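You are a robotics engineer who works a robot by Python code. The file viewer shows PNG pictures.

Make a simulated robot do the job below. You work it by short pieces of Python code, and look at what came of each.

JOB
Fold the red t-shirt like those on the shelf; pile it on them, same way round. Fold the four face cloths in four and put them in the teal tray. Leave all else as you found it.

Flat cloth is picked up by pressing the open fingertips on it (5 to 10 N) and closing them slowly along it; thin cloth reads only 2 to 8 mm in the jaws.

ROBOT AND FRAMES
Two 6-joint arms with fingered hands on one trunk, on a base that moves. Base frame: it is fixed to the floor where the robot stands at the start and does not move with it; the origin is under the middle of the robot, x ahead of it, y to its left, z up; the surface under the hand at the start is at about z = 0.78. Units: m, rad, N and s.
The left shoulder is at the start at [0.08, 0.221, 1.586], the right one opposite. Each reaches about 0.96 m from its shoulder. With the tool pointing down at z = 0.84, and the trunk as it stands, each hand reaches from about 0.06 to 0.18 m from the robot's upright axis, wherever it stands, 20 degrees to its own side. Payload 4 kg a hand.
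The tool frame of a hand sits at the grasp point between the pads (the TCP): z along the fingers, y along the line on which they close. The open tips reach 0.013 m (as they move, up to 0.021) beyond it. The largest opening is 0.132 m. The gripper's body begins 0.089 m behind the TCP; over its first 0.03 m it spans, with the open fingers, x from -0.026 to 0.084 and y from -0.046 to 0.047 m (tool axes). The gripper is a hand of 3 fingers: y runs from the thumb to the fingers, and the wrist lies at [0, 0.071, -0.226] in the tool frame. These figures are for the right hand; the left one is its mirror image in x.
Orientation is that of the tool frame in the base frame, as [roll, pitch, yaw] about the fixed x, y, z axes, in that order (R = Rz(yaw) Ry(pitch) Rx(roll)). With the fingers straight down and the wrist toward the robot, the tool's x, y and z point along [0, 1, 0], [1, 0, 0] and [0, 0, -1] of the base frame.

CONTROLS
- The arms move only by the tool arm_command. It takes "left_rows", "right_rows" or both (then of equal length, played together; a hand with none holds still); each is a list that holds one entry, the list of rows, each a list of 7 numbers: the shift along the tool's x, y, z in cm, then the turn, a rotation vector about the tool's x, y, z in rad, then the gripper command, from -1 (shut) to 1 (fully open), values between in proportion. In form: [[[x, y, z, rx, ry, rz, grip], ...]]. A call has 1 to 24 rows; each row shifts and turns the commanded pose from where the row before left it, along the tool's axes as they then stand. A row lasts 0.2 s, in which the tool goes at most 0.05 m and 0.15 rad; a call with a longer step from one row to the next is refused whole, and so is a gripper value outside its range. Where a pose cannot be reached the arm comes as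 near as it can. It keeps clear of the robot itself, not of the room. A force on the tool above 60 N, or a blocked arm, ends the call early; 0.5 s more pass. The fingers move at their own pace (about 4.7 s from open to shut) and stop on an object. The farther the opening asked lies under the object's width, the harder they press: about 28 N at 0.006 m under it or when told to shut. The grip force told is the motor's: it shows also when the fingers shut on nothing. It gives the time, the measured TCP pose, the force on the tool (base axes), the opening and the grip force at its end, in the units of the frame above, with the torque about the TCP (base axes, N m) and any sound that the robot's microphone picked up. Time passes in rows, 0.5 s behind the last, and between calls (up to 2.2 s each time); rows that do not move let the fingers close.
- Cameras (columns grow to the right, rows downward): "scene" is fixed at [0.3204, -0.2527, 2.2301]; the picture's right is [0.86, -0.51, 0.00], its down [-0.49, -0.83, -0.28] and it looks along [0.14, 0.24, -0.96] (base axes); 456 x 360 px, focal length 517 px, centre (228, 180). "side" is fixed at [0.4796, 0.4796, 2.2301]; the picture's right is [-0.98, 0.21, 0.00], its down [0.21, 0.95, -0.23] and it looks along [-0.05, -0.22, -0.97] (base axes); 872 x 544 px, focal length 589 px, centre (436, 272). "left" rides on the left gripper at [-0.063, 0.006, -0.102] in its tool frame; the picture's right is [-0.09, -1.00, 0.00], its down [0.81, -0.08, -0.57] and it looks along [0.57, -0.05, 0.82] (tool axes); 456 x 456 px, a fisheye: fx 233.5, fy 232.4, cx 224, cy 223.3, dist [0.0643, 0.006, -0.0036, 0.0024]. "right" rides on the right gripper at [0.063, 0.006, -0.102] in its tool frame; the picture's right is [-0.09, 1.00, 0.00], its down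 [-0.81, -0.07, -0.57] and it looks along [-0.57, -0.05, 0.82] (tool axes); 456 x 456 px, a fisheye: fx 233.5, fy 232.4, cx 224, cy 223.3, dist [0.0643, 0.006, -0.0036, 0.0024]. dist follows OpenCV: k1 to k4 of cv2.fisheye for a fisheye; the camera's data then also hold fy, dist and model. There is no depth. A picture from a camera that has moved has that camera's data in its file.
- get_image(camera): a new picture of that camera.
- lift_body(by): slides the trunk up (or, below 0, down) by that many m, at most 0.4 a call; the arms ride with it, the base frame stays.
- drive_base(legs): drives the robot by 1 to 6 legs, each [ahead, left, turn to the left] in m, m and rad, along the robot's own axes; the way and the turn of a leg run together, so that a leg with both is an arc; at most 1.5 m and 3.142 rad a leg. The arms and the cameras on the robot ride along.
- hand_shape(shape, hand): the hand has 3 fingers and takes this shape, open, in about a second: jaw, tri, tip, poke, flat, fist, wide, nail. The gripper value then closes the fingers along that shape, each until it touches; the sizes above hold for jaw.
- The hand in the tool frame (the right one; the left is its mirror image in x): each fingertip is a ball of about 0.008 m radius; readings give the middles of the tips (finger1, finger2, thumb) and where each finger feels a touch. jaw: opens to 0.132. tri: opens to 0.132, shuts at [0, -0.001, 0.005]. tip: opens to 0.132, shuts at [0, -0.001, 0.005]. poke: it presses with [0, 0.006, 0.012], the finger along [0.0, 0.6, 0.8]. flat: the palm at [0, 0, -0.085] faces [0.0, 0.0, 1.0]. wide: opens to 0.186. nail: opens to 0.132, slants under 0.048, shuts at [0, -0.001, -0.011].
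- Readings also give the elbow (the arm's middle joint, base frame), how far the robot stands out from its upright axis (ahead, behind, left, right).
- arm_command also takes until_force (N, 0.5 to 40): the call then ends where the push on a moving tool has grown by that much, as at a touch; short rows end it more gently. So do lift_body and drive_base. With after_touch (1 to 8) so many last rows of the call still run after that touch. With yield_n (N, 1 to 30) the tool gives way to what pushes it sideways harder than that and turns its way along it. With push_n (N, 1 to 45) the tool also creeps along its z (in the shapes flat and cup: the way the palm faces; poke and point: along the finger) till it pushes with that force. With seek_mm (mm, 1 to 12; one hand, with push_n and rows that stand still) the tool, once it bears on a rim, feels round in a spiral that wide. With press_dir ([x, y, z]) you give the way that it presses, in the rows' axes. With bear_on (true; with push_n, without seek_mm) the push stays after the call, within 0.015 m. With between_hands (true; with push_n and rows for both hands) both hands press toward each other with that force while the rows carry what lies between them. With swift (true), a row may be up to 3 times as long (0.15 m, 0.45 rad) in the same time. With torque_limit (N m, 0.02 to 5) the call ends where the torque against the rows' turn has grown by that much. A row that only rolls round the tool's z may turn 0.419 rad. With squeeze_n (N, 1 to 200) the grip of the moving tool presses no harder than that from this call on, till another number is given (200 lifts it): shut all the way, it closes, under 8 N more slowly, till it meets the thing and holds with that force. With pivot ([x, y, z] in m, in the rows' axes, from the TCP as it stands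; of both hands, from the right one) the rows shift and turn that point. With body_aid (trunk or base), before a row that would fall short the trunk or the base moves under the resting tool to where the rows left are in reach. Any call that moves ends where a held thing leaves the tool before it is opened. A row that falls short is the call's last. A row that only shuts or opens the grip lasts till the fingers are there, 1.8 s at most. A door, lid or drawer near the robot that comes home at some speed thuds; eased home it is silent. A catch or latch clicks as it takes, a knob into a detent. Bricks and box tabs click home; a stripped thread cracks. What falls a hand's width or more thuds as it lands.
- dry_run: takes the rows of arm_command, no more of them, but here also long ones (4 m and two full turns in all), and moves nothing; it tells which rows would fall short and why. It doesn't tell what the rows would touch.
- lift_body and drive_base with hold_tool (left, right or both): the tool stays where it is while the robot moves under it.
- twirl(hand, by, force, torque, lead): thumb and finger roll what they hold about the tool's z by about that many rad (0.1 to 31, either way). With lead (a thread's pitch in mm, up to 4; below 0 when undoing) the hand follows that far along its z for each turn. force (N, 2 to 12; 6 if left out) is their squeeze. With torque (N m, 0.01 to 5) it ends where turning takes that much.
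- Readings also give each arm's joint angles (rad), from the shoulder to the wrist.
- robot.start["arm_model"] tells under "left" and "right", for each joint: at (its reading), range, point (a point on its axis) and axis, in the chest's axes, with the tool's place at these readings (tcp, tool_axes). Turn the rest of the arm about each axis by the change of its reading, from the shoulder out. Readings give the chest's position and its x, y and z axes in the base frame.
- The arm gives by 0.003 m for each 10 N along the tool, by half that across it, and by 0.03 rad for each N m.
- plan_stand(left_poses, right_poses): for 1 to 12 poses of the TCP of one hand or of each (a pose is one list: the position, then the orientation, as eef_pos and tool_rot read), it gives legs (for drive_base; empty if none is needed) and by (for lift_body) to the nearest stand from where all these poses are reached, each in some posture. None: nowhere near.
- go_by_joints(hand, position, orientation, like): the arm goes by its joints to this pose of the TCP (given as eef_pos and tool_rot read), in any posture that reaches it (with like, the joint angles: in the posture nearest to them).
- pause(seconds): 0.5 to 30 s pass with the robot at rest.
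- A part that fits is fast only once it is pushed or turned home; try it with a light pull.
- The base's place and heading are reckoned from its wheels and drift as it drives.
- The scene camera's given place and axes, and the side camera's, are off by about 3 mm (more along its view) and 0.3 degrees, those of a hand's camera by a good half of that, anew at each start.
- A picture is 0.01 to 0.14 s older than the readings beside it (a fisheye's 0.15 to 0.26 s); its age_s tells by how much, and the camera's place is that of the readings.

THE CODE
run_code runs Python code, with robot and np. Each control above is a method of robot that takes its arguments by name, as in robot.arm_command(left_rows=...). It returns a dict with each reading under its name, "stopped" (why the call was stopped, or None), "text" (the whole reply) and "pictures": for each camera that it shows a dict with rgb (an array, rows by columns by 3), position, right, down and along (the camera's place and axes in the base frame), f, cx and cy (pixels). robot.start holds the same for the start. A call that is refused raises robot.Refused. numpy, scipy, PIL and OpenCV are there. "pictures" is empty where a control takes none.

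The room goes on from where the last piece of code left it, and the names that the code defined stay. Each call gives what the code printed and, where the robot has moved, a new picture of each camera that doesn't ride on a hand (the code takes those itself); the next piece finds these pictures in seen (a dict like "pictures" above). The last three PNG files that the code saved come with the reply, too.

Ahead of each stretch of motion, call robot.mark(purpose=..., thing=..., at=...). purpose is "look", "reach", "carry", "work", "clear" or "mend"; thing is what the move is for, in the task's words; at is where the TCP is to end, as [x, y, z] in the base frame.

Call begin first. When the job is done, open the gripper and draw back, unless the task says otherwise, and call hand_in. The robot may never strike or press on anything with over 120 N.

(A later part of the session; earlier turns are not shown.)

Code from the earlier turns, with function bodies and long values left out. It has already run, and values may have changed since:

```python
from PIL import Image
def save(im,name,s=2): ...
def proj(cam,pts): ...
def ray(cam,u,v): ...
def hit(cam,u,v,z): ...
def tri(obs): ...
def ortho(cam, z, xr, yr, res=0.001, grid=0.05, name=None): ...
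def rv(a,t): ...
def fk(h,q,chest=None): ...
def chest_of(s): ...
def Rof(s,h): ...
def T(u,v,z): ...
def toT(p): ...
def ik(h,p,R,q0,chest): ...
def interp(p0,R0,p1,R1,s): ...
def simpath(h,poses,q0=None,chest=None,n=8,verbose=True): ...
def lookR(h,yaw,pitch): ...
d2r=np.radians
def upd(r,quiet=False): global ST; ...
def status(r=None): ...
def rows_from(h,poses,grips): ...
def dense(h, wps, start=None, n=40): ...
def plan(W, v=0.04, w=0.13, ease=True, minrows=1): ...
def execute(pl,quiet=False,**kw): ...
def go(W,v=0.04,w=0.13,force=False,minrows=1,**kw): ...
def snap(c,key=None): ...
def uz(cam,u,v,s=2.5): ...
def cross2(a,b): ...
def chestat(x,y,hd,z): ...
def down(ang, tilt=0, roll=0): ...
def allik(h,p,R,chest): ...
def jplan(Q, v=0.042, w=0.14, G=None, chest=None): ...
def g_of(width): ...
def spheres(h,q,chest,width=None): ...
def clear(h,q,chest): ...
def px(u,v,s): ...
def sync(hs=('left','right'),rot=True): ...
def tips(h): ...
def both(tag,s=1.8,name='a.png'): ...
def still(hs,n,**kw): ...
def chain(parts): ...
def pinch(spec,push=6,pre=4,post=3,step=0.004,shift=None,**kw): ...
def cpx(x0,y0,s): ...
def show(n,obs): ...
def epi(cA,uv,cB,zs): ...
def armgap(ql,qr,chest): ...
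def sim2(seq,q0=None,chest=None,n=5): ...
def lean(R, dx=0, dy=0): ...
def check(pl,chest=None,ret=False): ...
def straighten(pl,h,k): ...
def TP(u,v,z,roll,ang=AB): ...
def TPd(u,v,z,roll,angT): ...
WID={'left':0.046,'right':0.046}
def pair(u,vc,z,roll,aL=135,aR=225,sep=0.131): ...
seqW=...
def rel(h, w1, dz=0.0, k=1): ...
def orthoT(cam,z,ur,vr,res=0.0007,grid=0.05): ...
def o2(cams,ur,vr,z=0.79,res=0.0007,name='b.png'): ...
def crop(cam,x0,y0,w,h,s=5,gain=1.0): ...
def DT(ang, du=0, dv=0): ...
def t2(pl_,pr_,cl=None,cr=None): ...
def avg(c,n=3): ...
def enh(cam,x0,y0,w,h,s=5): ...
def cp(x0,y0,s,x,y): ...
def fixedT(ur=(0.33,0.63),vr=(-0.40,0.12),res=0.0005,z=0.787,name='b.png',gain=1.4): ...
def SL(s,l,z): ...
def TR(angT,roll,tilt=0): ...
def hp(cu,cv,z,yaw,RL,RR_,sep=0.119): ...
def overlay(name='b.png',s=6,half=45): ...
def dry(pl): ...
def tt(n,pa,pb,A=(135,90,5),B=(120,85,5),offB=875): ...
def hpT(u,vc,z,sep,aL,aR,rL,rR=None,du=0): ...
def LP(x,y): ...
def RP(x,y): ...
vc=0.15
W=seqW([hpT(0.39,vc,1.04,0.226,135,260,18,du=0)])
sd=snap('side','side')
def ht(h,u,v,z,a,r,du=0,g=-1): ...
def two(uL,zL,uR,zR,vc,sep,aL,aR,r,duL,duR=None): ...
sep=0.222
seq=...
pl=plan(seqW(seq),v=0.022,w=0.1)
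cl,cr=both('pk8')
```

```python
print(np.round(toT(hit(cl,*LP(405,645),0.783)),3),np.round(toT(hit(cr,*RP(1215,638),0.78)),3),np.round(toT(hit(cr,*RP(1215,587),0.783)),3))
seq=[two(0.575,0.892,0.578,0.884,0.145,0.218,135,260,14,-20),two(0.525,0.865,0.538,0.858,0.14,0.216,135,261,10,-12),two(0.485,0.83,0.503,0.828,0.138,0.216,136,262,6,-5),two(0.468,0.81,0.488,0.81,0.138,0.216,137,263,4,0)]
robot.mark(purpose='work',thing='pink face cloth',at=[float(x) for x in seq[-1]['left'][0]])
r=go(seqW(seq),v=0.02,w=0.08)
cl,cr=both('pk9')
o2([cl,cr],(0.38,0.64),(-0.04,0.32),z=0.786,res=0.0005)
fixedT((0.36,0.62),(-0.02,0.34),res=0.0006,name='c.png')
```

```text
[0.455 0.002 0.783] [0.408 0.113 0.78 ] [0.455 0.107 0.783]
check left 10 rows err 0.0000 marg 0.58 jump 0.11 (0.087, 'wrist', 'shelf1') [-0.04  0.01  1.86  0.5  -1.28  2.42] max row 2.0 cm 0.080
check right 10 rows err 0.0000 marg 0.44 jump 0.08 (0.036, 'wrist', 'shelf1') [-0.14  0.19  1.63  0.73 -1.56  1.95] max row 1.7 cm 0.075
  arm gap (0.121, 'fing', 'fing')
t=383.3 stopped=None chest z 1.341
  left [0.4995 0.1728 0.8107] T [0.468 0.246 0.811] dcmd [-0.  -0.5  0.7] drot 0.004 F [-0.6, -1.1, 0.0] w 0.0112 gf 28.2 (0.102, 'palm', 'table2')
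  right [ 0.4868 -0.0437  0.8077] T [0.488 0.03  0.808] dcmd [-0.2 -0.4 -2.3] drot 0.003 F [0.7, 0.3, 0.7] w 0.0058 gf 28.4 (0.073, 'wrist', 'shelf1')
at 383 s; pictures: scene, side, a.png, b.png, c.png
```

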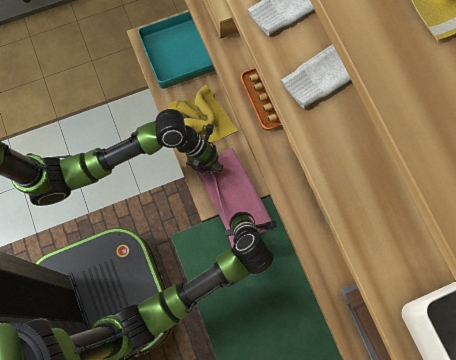

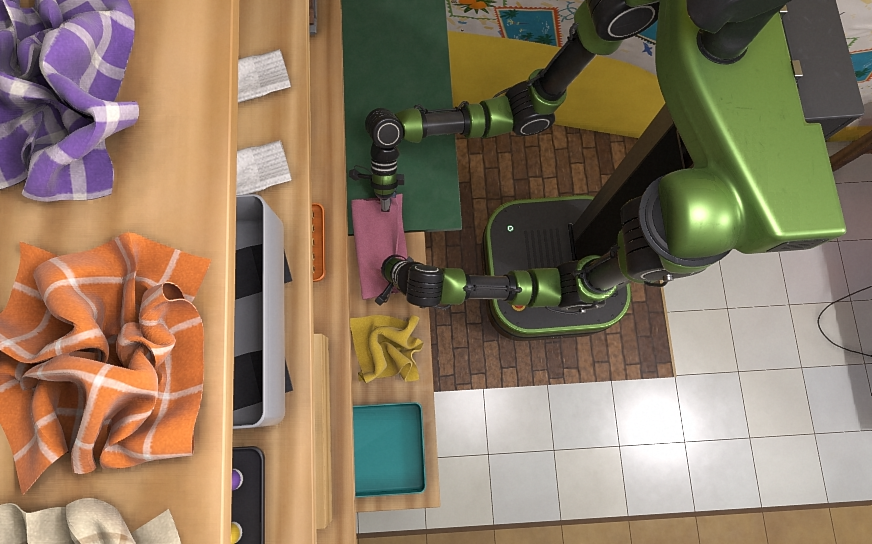

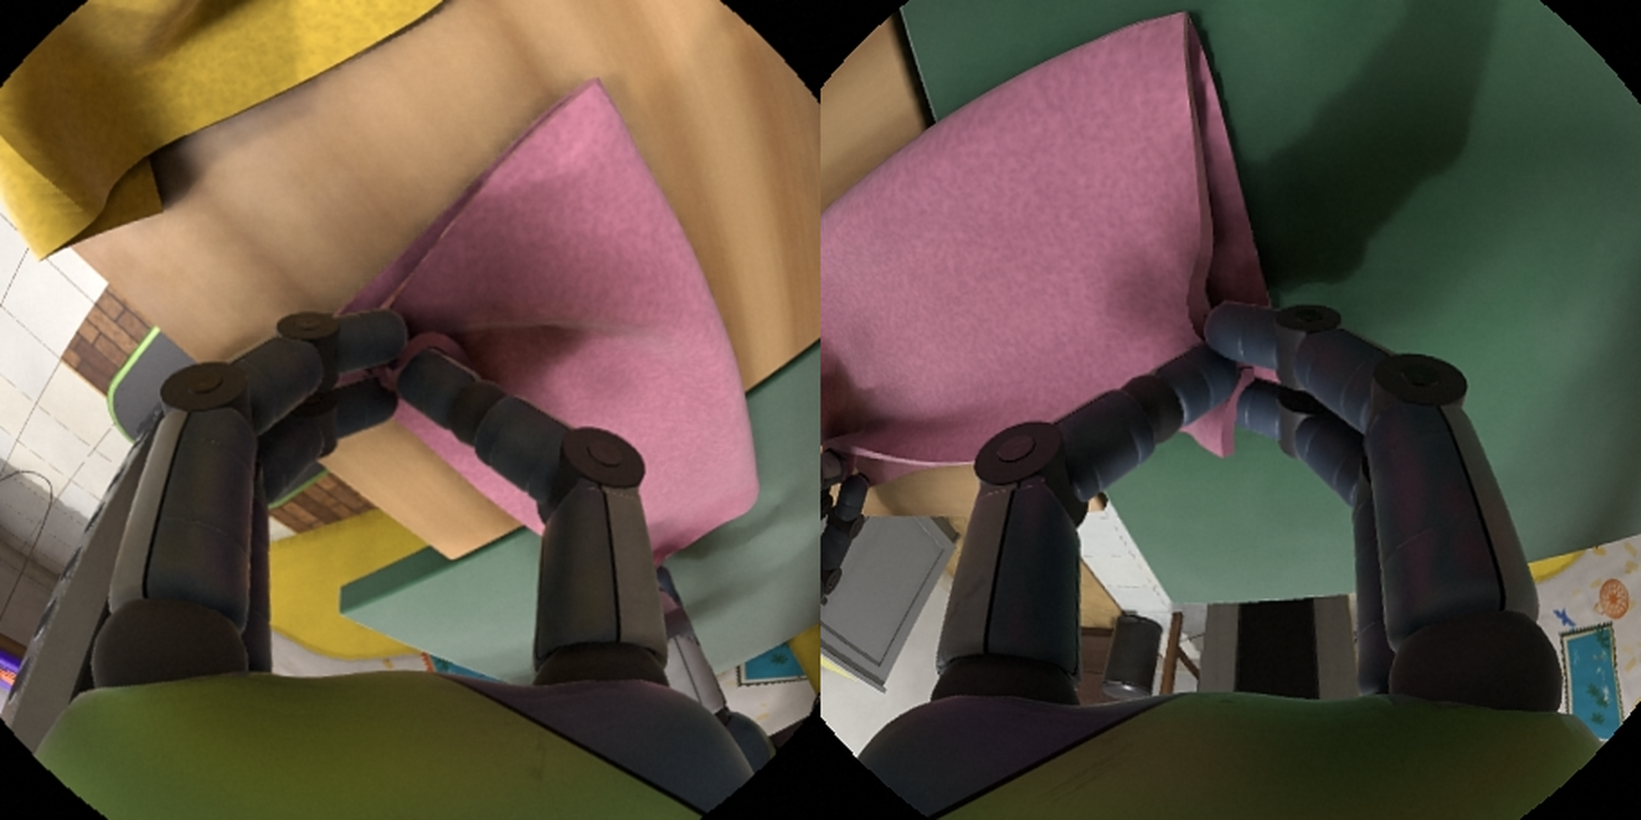

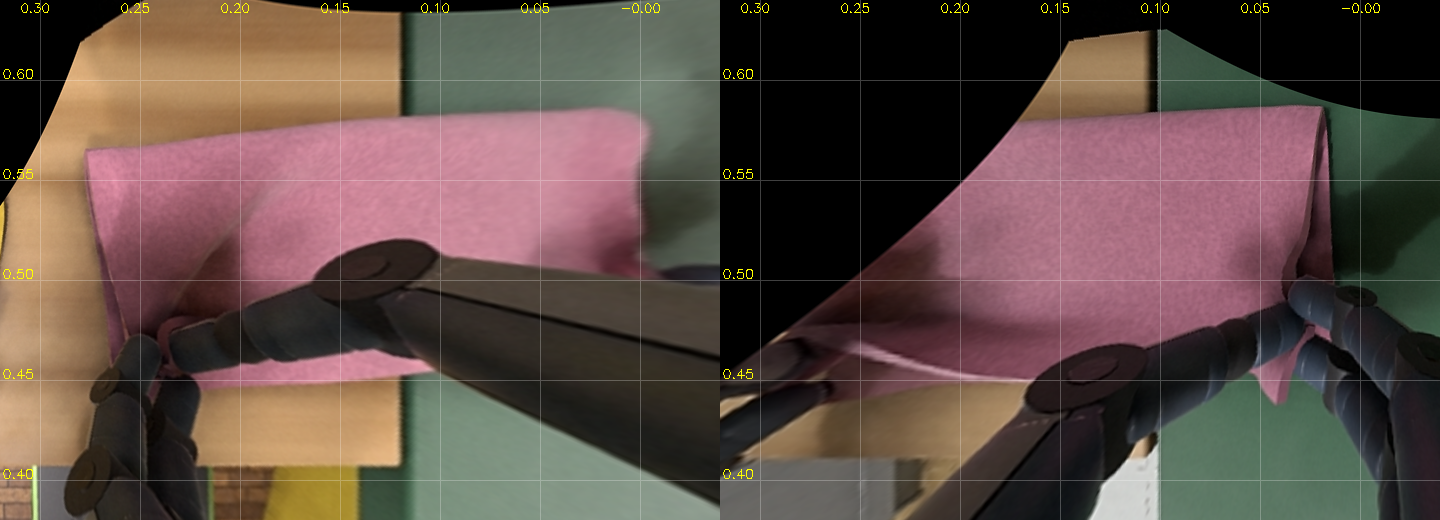

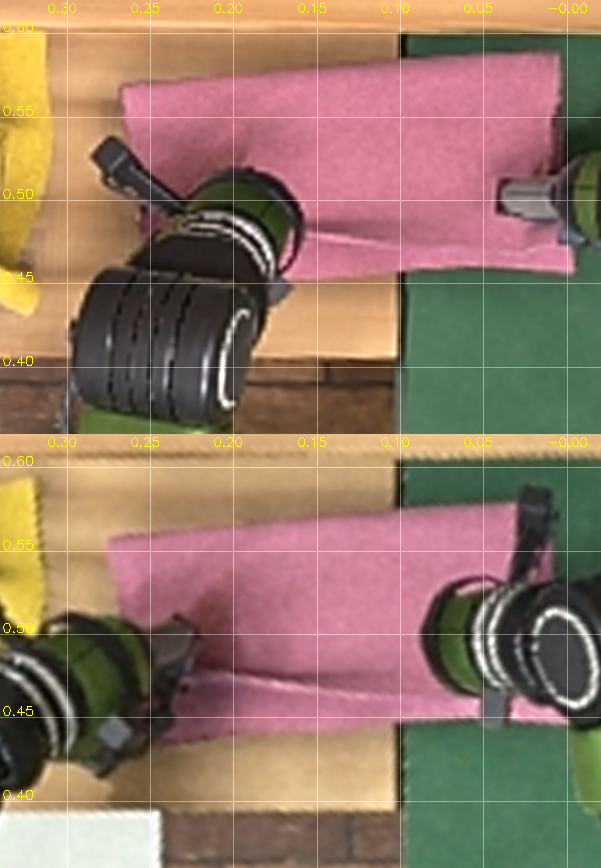

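```python
robot.mark(purpose='clear',thing='pink face cloth',at=[float(x) for x in T(0.49,0.27,0.86)])
W1={'left':[rel('left',0.036,dz=-0.006,k=0.7)],'right':[rel('right',0.032,dz=-0.006,k=0.7)]}
pL1=W1['left'][0][0]; pR1=W1['right'][0][0]
W2={'left':[(pL1+T(-0.004,0.004,0.03)-T(0,0,0),W1['left'][0][1],g_of(0.038)),(T(0.485,0.262,0.865),TR(110,4),g_of(0.038))],
    'right':[(pR1+T(-0.002,-0.004,0.03)-T(0,0,0),W1['right'][0][1],g_of(0.035)),(T(0.47,-0.02,0.875),TR(258,8),g_of(0.035))]}
WID['left']=WID['right']=0.038
pl=chain([(W1,dict(v=0.01,w=0.1,minrows=7)),(W2,dict(v=0.02,w=0.1))])
if check(pl): r=execute(pl)
cl,cr=both('pk10')
o2([cl,cr],(0.38,0.64),(-0.04,0.32),z=0.786,res=0.0005)
fixedT((0.36,0.62),(-0.02,0.34),res=0.0006,name='c.png')
```

```text
check left 15 rows err 0.0000 marg 0.32 jump 0.07 (0.047, 'wrist', 'shelf1') [ 0.05  0.18  1.82  0.74 -1.69  2.06] max row 1.8 cm 0.089
check right 15 rows err 0.0000 marg 0.30 jump 0.05 (0.05, 'wrist', 'shelf1') [-0.    0.14  1.87  0.82 -1.71  2.05] max row 1.8 cm 0.021
  arm gap (0.109, 'fing', 'fing')
t=386.8 stopped=None chest z 1.341
  left [0.5191 0.1858 0.8653] T [0.485 0.261 0.865] dcmd [ 0.4 -0.7  0.3] drot 0.004 F [-1.6, -1.0, -0.6] w 0.0371 gf 0.0 (0.049, 'wrist', 'shelf1')
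  right [ 0.4616 -0.0899  0.8719] T [ 0.47  -0.02   0.872] dcmd [-0.1  0.2 -3.1] drot 0.002 F [0.4, -0.2, 0.2] w 0.0335 gf 0.0 (0.054, 'wrist', 'shelf1')
at 387 s; pictures: scene, side, a.png, b.png, c.png
```

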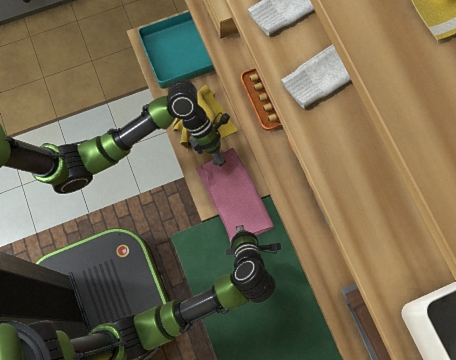

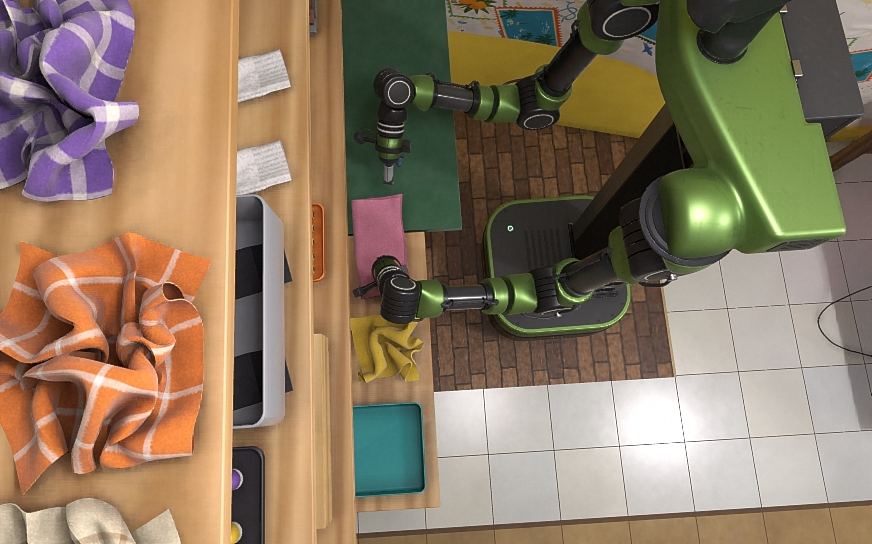

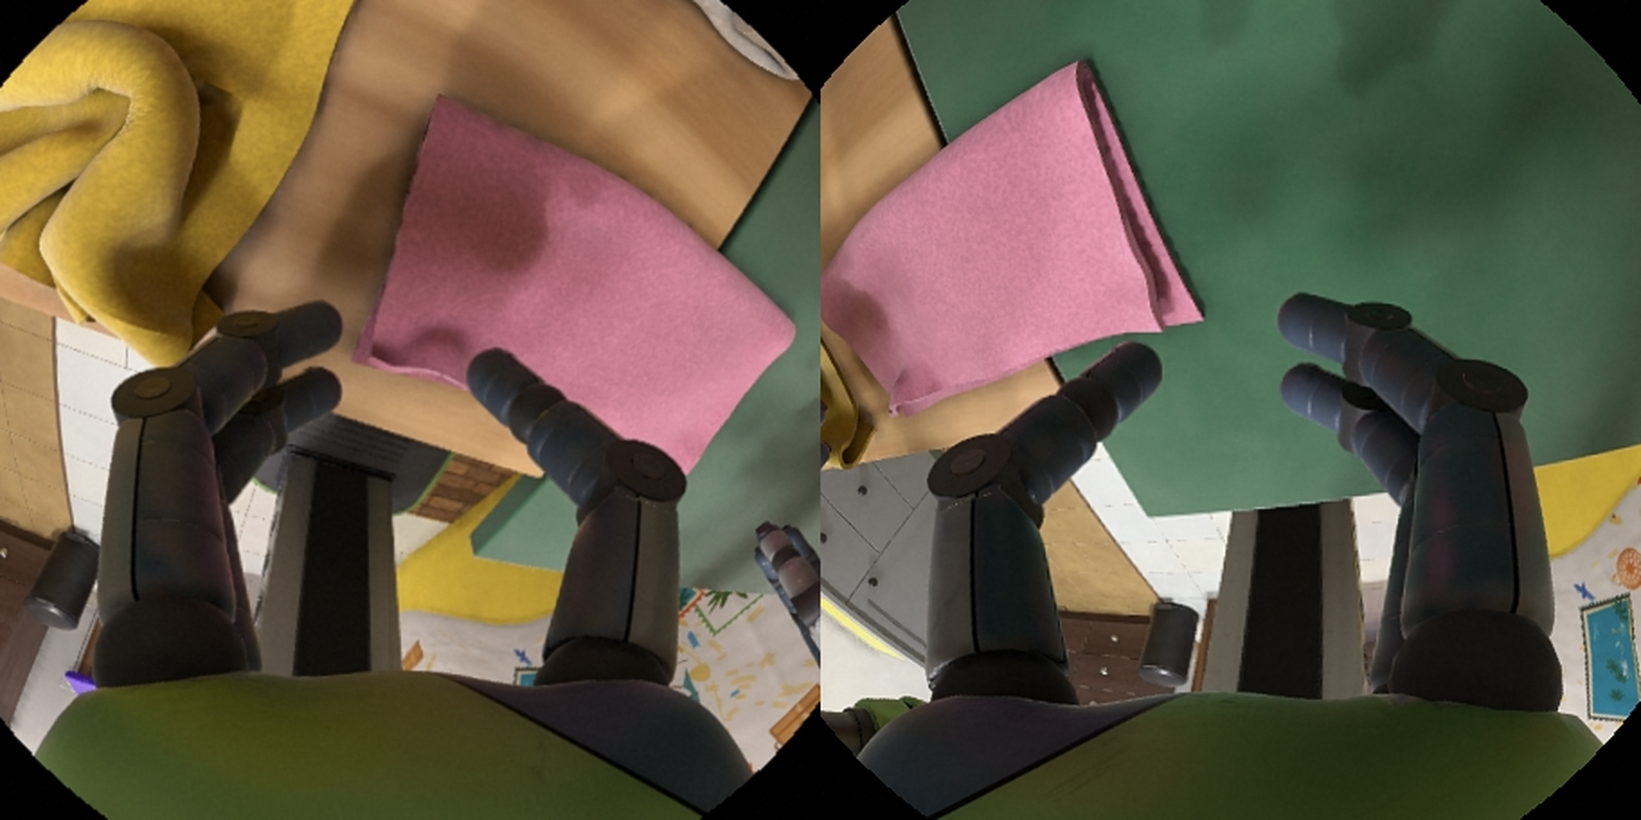

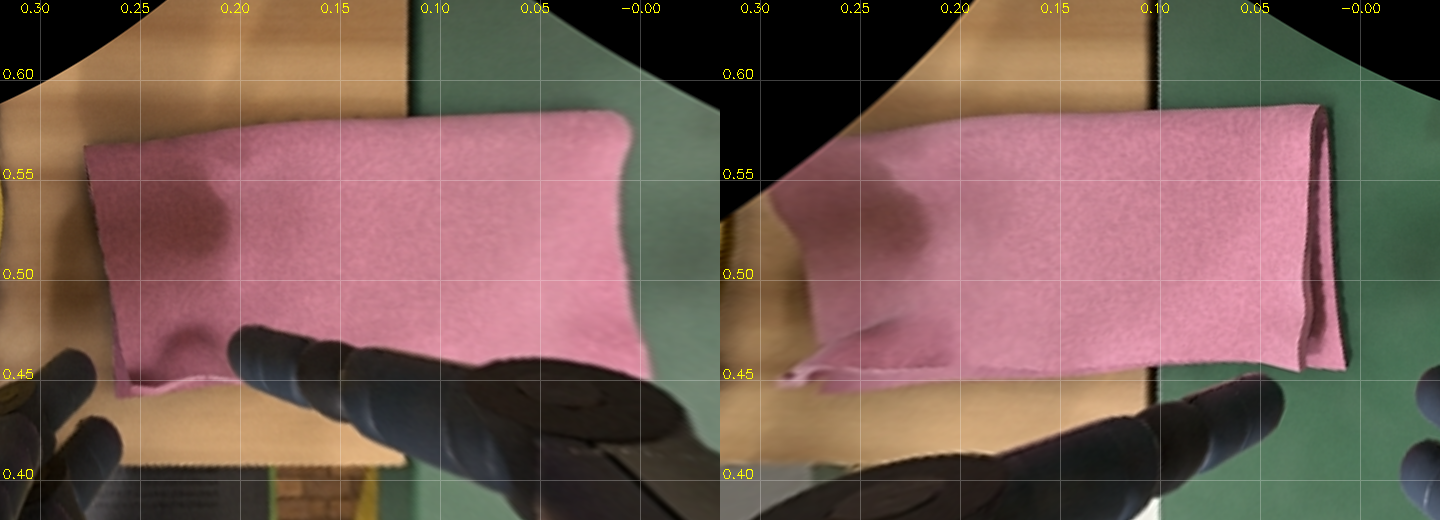

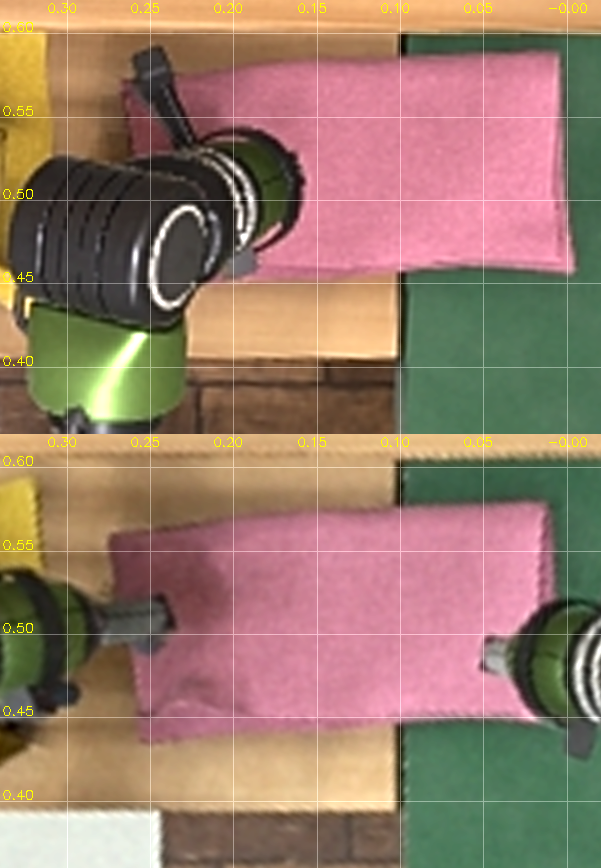

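```python
WID['left']=0.03
W={'left':[ht('left',0.502,0.258,0.83,99,4,0,g_of(0.031)),ht('left',0.506,0.257,0.806,96,4,0,g_of(0.030))],
   'right':[ht('right',0.46,-0.08,0.88,255,8,0,g_of(0.035)),ht('right',0.45,-0.13,0.885,250,8,0,g_of(0.035))]}
robot.mark(purpose='reach',thing='pink face cloth',at=[float(x) for x in W['left'][-1][0]])
r=go(W,v=0.025,w=0.1)
cl,cr=both('pk11'); print([np.round(toT(t),3) for t in tips('left')])
```

```text
check left 6 rows err 0.0000 marg 0.29 jump 0.08 (0.045, 'wrist', 'shelf1') [ 0.04  0.25  1.54  0.77 -1.7   1.76] max row 1.4 cm 0.071
check right 6 rows err 0.0000 marg 0.19 jump 0.06 (0.053, 'wrist', 'shelf1') [ 0.27  0.1   1.96  0.87 -1.82  2.  ] max row 2.2 cm 0.038
  arm gap (0.181, 'fing', 'fing')
t=388.5 stopped=None chest z 1.341
  left [0.5385 0.178  0.8064] T [0.506 0.257 0.806] dcmd [-0.2 -0.4  0.4] drot 0.004 F [-0.7, -0.6, 0.1] w 0.0313 gf 0.0 (0.065, 'wrist', 'shelf1')
  right [ 0.4255 -0.1963  0.8816] T [ 0.45  -0.13   0.882] dcmd [-0.  -0.5 -3.4] drot 0.004 F [0.7, 0.1, 0.7] w 0.0335 gf 0.0 (0.08, 'wrist', 'shelf1')
[array([0.515, 0.28 , 0.8  ]), array([0.491, 0.277, 0.8  ]), array([0.508, 0.232, 0.804])]
at 388 s; pictures: scene, side, a.png
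```

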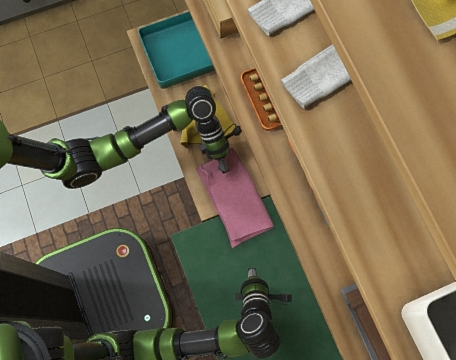

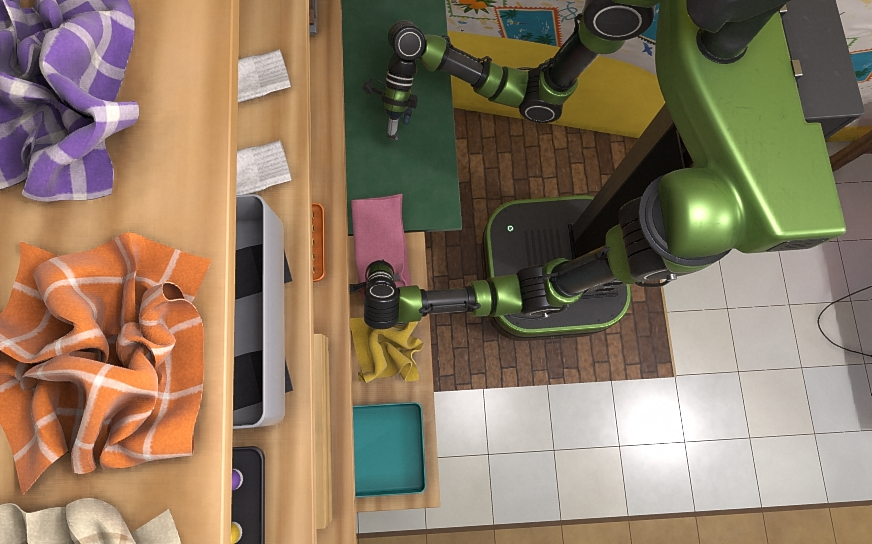

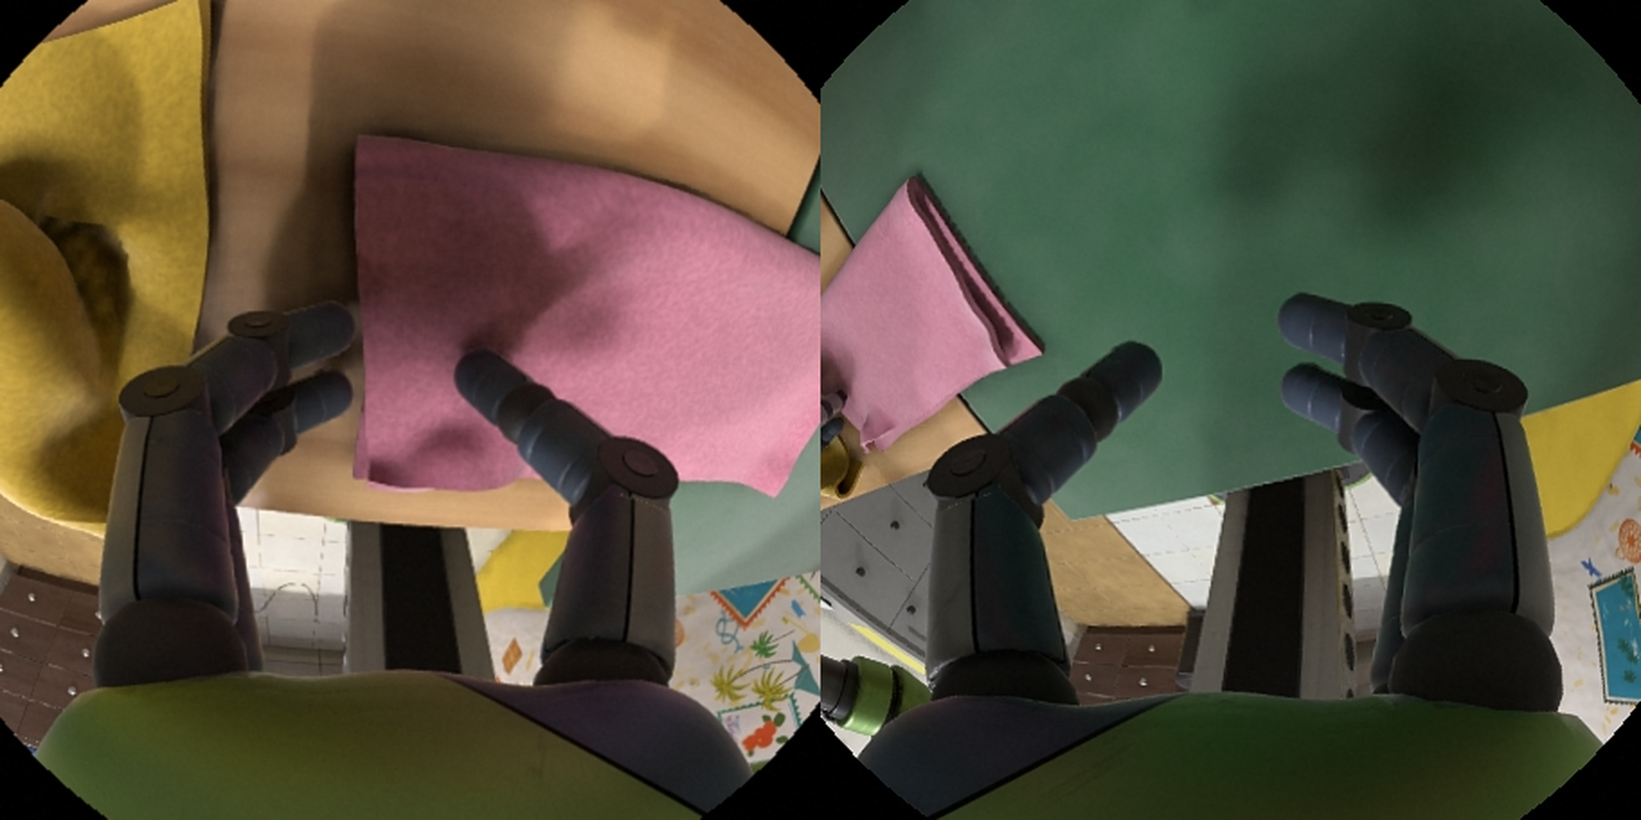

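```python
r=pinch({'left':-1},push=7,pre=5)
cl,cr=both('pk12')
```

```text
t=391.6 stopped=None chest z 1.341
  left [0.5385 0.165  0.7944] T [0.508 0.244 0.794] dcmd [0. 0. 0.] drot 0.004 F [-1.2, 1.7, 6.4] w 0.0184 gf 27.8 (0.075, 'wrist', 'shelf1')
  right [ 0.4253 -0.196   0.8821] T [ 0.45  -0.13   0.882] dcmd [-0.2 -0.2 -2.9] drot 0.004 F [0.9, 0.0, 0.1] w 0.0335 gf 0.1 (0.08, 'wrist', 'shelf1')
left [[-0.0121, 0.0118, 0.0022], [0.0123, 0.0109, 0.0023], [0.0007, -0.0086, -0.0006]]
at 392 s; pictures: scene, side, a.png
```

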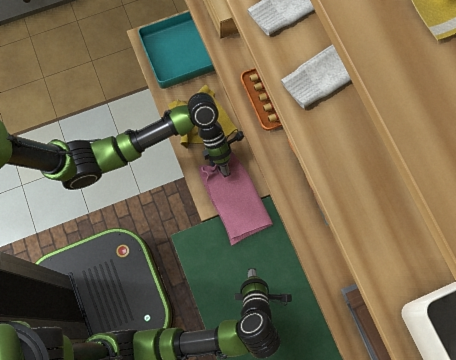

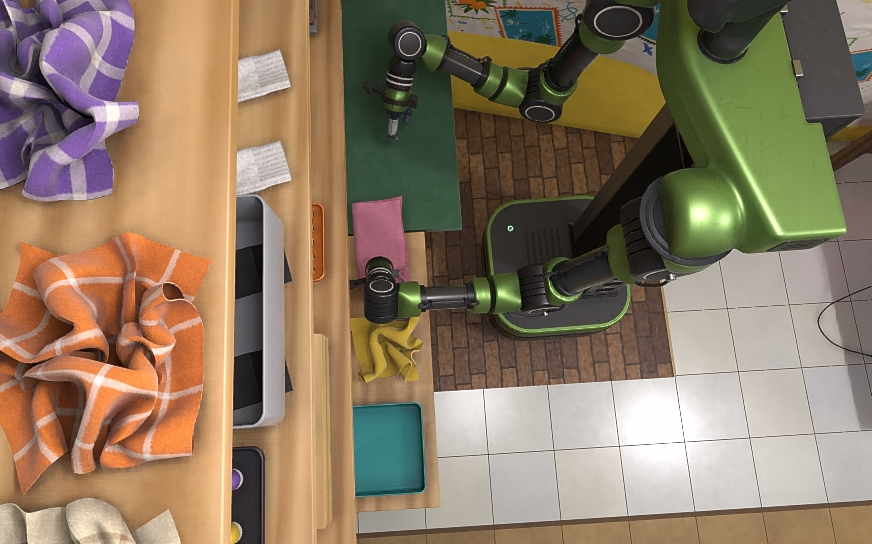

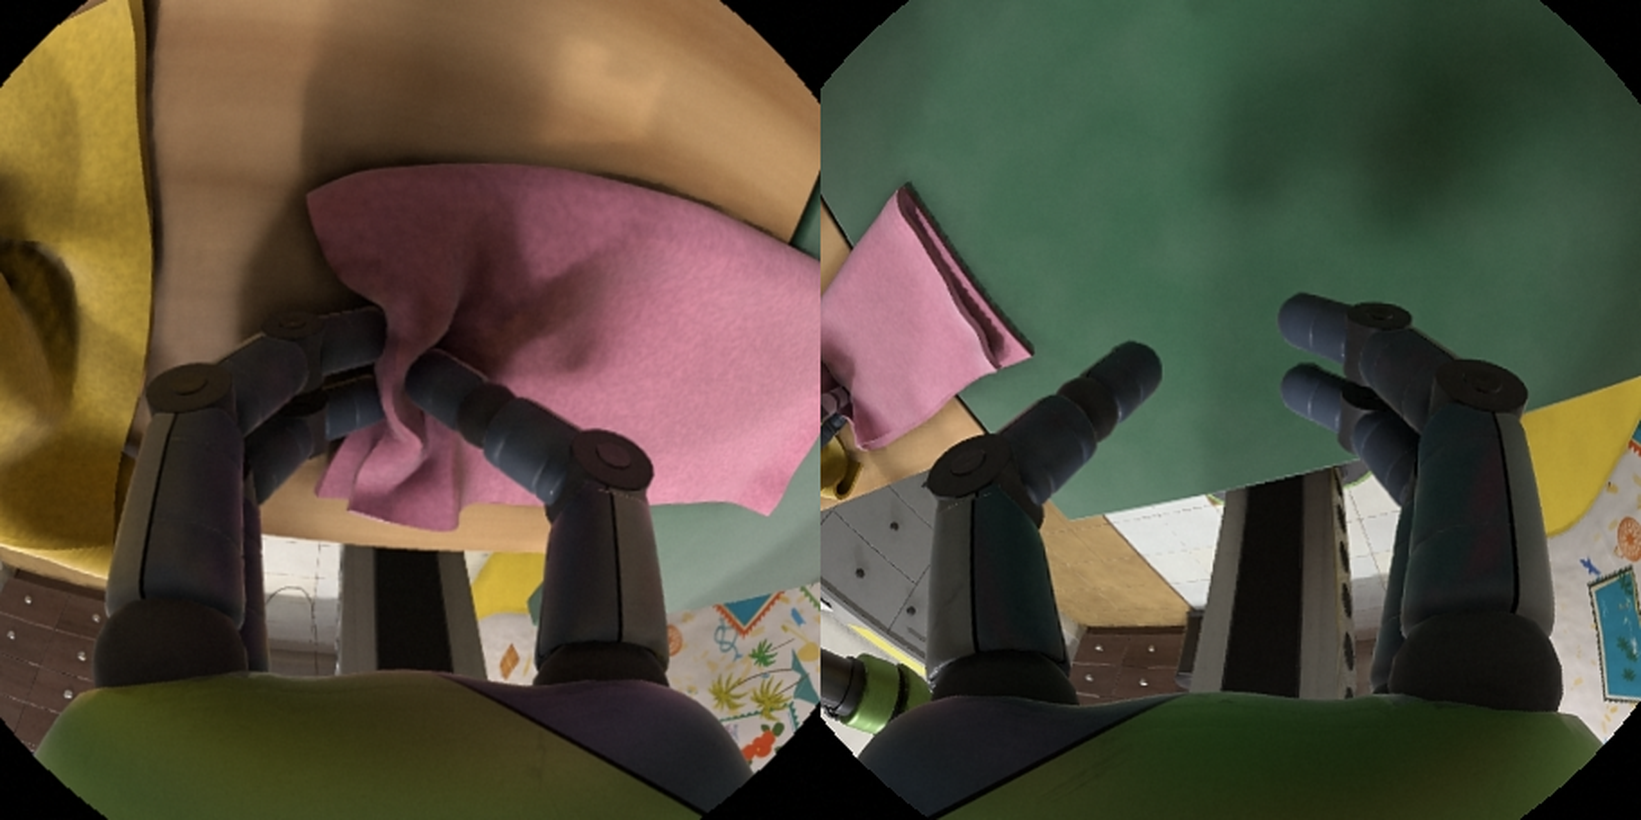

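```python
seq=[ht('left',0.508,0.236,0.83,96,4,-3),ht('left',0.511,0.195,0.868,96,2,-9),ht('left',0.514,0.145,0.878,96,0,-12)]
robot.mark(purpose='work',thing='pink face cloth',at=[float(x) for x in T(0.521,0.045,0.81)])
pl=plan({'left':seq+[ht('left',0.518,0.09,0.86,96,-4,-8),ht('left',0.521,0.045,0.815,95,-8,0)]},v=0.018,w=0.08); check(pl); dry(pl)
r=go({'left':seq},v=0.018,w=0.08)
cl,cr=both('pk13')
```

```text
check left 16 rows err 0.0000 marg 0.33 jump 0.10 (0.026, 'wrist', 'shelf1') [-0.46  0.46  1.29  0.48 -1.47  2.11] max row 1.8 cm 0.045
  arm gap (0.078, 'palm', 'fing')
dry: ['every row is in reach']
check left 9 rows err 0.0000 marg 0.33 jump 0.06 (0.036, 'wrist', 'shelf1') [-0.24  0.23  1.79  0.61 -1.56  1.96] max row 1.8 cm 0.034
  arm gap (0.169, 'fing', 'fing')
t=394.0 stopped=None chest z 1.341
  left [0.5297 0.0653 0.8749] T [0.514 0.144 0.875] dcmd [-0.2 -1.2 -3.1] drot 0.001 F [-0.8, -0.9, -1.0] w 0.0155 gf 28.2 (0.041, 'wrist', 'shelf1')
  right [ 0.4255 -0.1963  0.8819] T [ 0.45  -0.13   0.882] dcmd [-0.  -0.5 -3.1] drot 0.005 F [0.5, 0.2, 0.9] w 0.0335 gf 0.0 (0.08, 'wrist', 'shelf1')
at 394 s; pictures: scene, side, a.png
```

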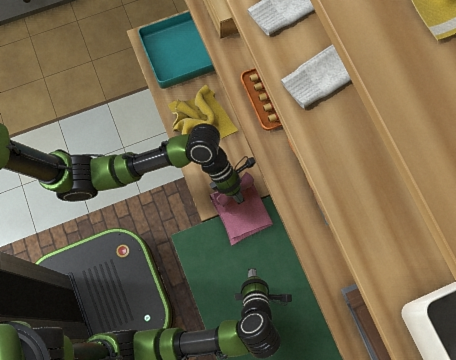

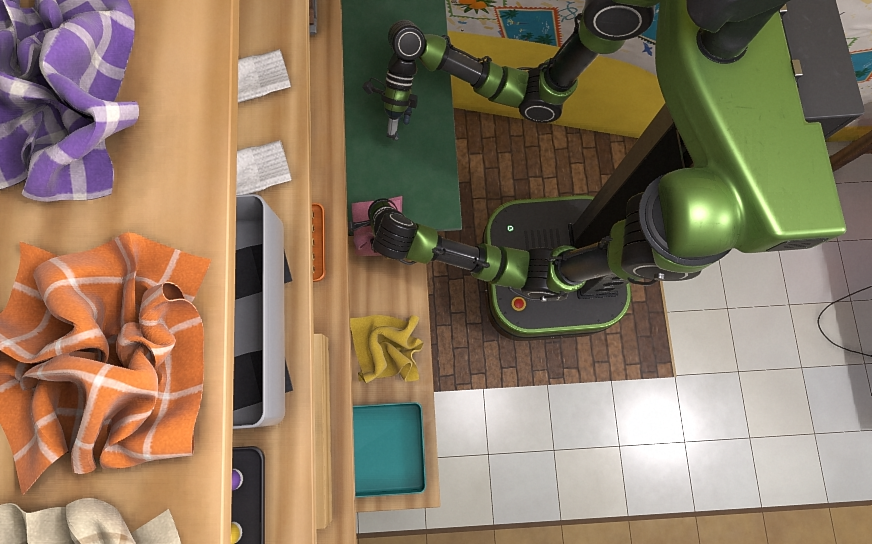

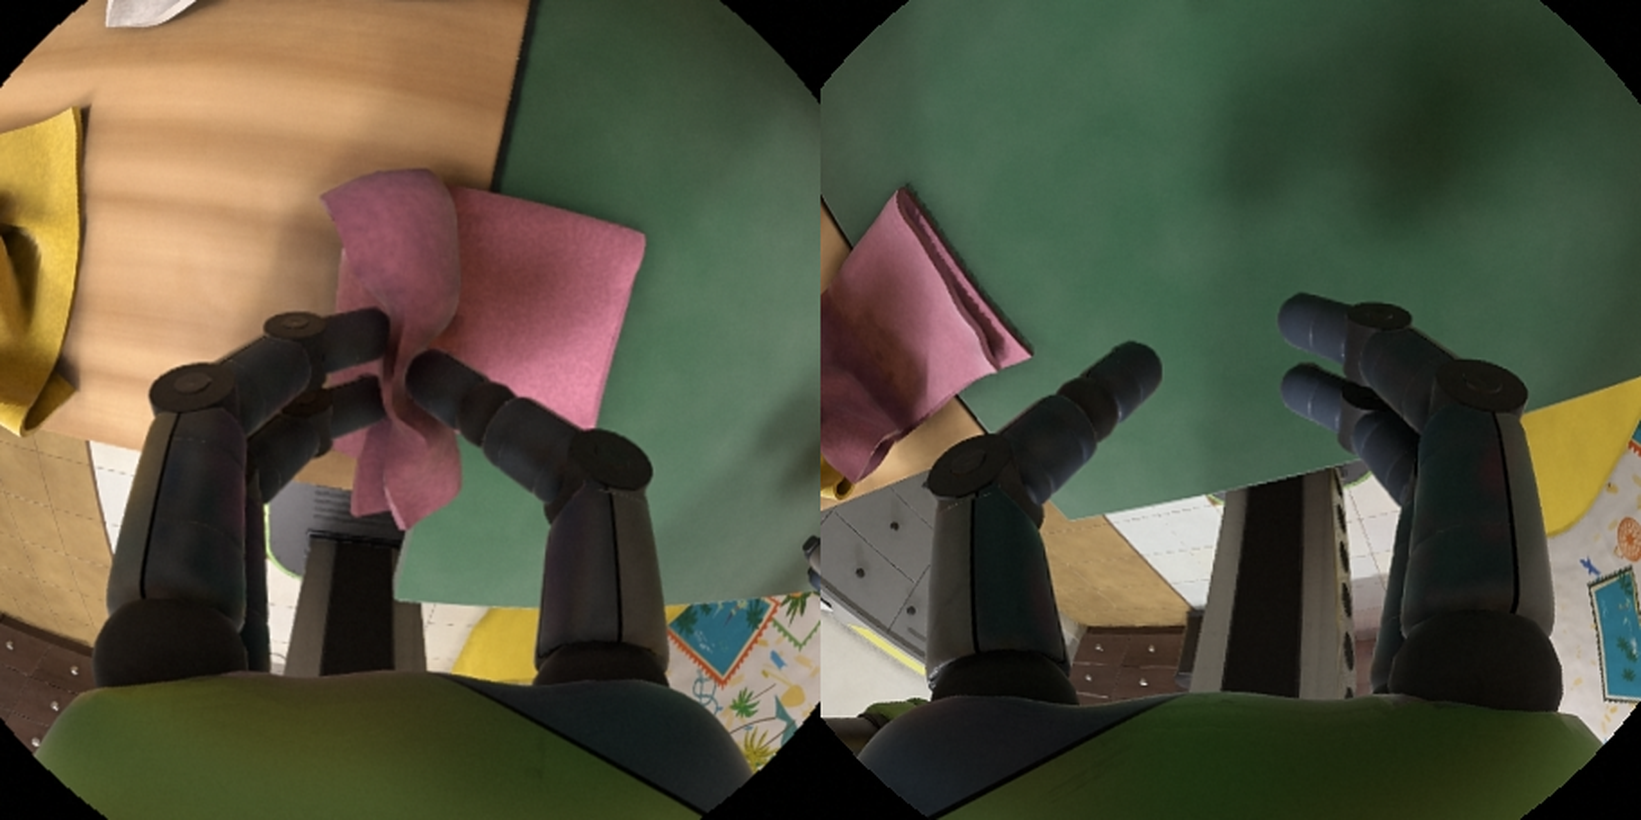

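```python
a=toT(hit(cl,*LP(645,237),0.786)); b=toT(hit(cl,*LP(598,428),0.784)); c=toT(hit(cr,*RP(1032,356),0.783)); d=toT(hit(cr,*RP(906,187),0.788)); print(a,b,c,d)
seq=[ht('left',0.518,0.095,0.86,96,-4,-8),ht('left',0.52,0.06,0.83,95,-8,-2),ht('left',0.521,0.047,0.812,95,-10,0)]
r=go({'left':seq},v=0.018,w=0.08)
cl,cr=both('pk14')
o2([cl,cr],(0.40,0.64),(-0.04,0.22),z=0.788,res=0.0004)
```

```text
[0.58281764 0.025139   0.786     ] [0.4719021  0.01319692 0.784     ] [0.45596729 0.01587358 0.783     ] [0.58416228 0.02166437 0.788     ]
check left 8 rows err 0.0000 marg 0.45 jump 0.09 (0.024, 'wrist', 'shelf1') [-0.47  0.47  1.28  0.45 -1.47  2.12] max row 1.7 cm 0.050
  arm gap (0.077, 'palm', 'fing')
t=396.1 stopped=None chest z 1.341
  left [ 0.5218 -0.0323  0.8097] T [0.521 0.046 0.81 ] dcmd [-0.4 -0.9 -2.3] drot 0.003 F [-0.5, 0.7, 1.4] w 0.0148 gf 28.1 (0.04, 'wrist', 'shelf1')
  right [ 0.4253 -0.1965  0.8819] T [ 0.45  -0.131  0.882] dcmd [-0.2 -0.7 -3.1] drot 0.005 F [0.5, -0.2, 1.0] w 0.0335 gf 0.1 (0.08, 'wrist', 'shelf1')
at 396 s; pictures: scene, side, a.png, b.png
```

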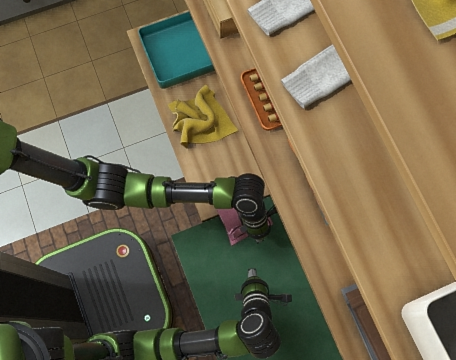

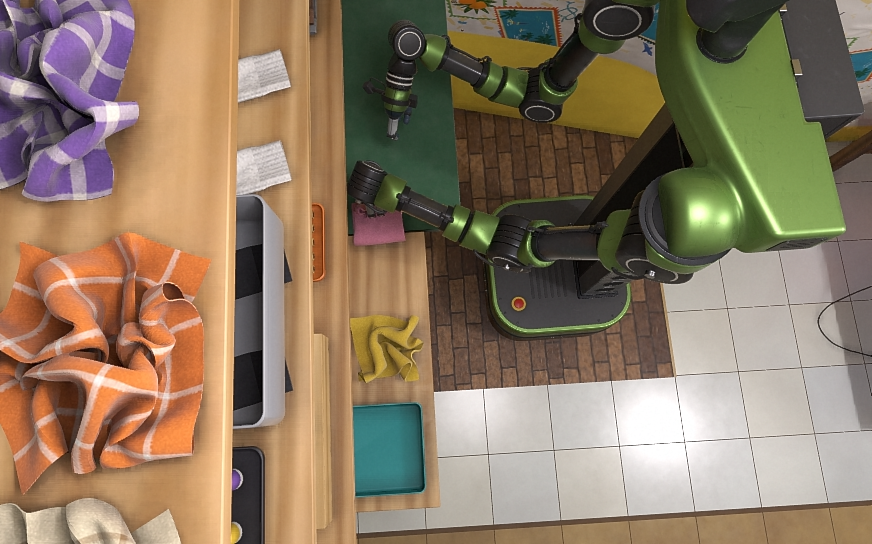

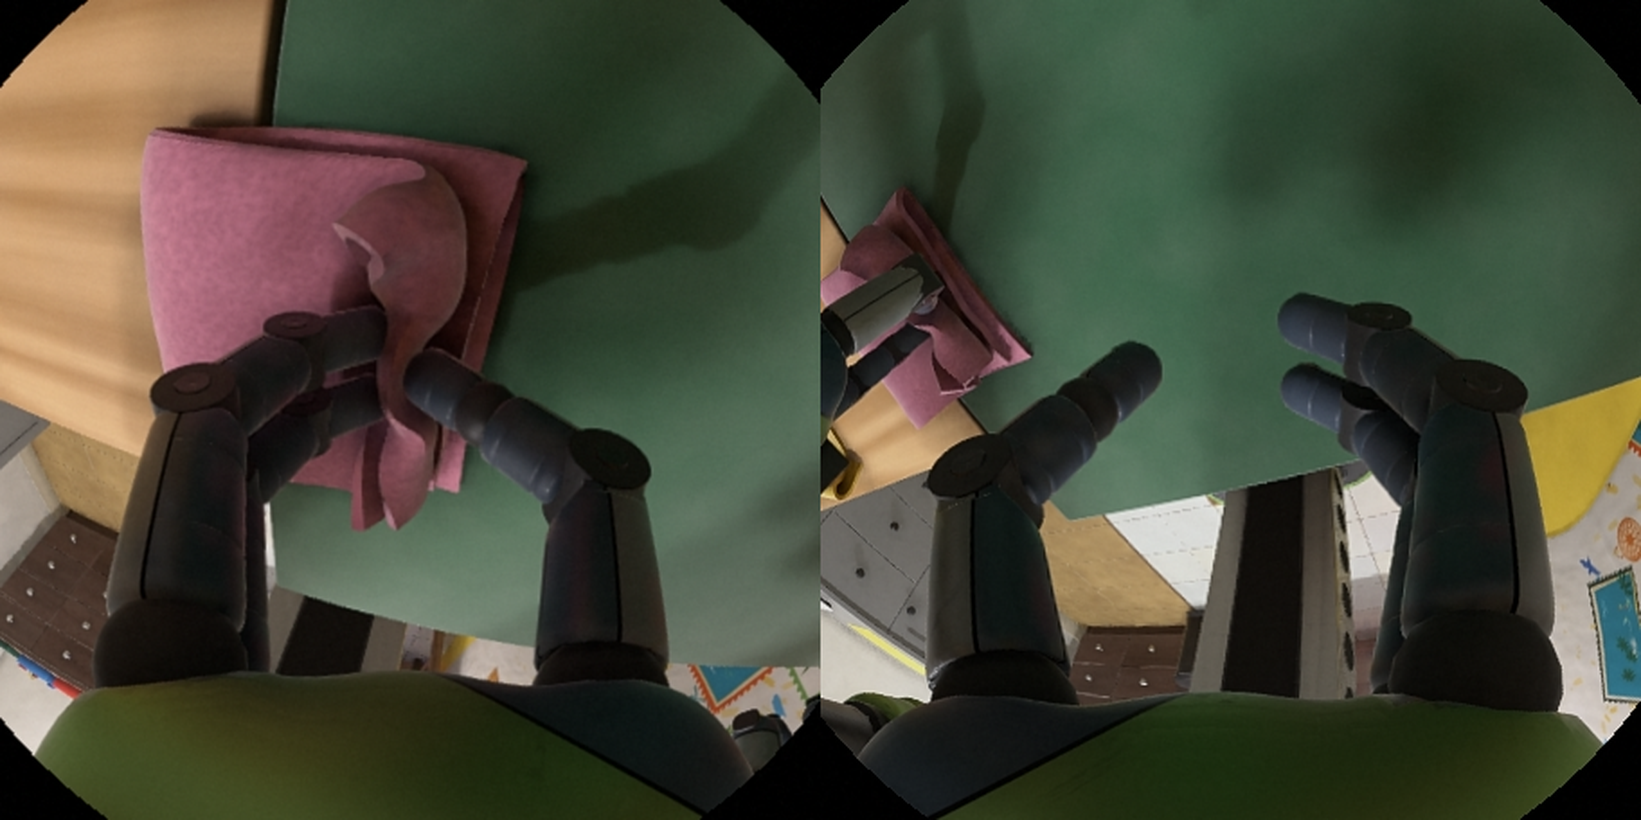

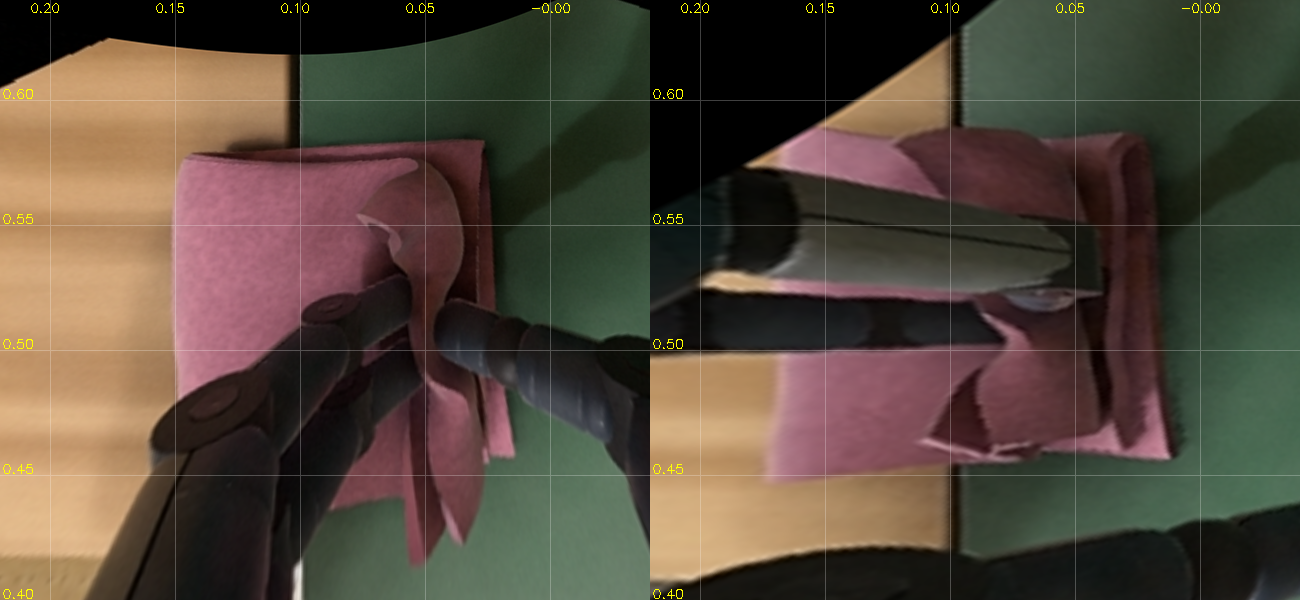

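```python
robot.mark(purpose='clear',thing='pink face cloth',at=[float(x) for x in T(0.521,0.015,0.84)])
W1={'left':[rel('left',0.04,dz=0.004,k=-1)]}
WID['left']=0.04
pl=chain([(W1,dict(v=0.01,w=0.1,minrows=6))])
if check(pl): r=execute(pl)
cl,cr=both('pk15'); print([np.round(toT(t),3) for t in tips('left')])
```

```text
check left 6 rows err 0.0000 marg 0.54 jump 0.01 (0.037, 'wrist', 'shelf1') [-0.48  0.49  1.25  0.44 -1.46  2.14] max row 0.2 cm 0.000
  arm gap (0.067, 'palm', 'fing')
t=398.3 stopped=None chest z 1.341
  left [ 0.5206 -0.0456  0.811 ] T [0.522 0.033 0.811] dcmd [-0.8 -1.8 -2.8] drot 0.003 F [-0.5, -0.2, -0.3] w 0.04 gf 0.3 (0.039, 'wrist', 'shelf1')
  right [ 0.4254 -0.1967  0.8818] T [ 0.45  -0.131  0.882] dcmd [-0.1 -0.9 -3.2] drot 0.005 F [0.2, 0.0, 0.8] w 0.0335 gf 0.0 (0.08, 'wrist', 'shelf1')
[array([0.53 , 0.062, 0.81 ]), array([0.507, 0.06 , 0.811]), array([0.524, 0.005, 0.802])]
at 398 s; pictures: scene, side, a.png
```

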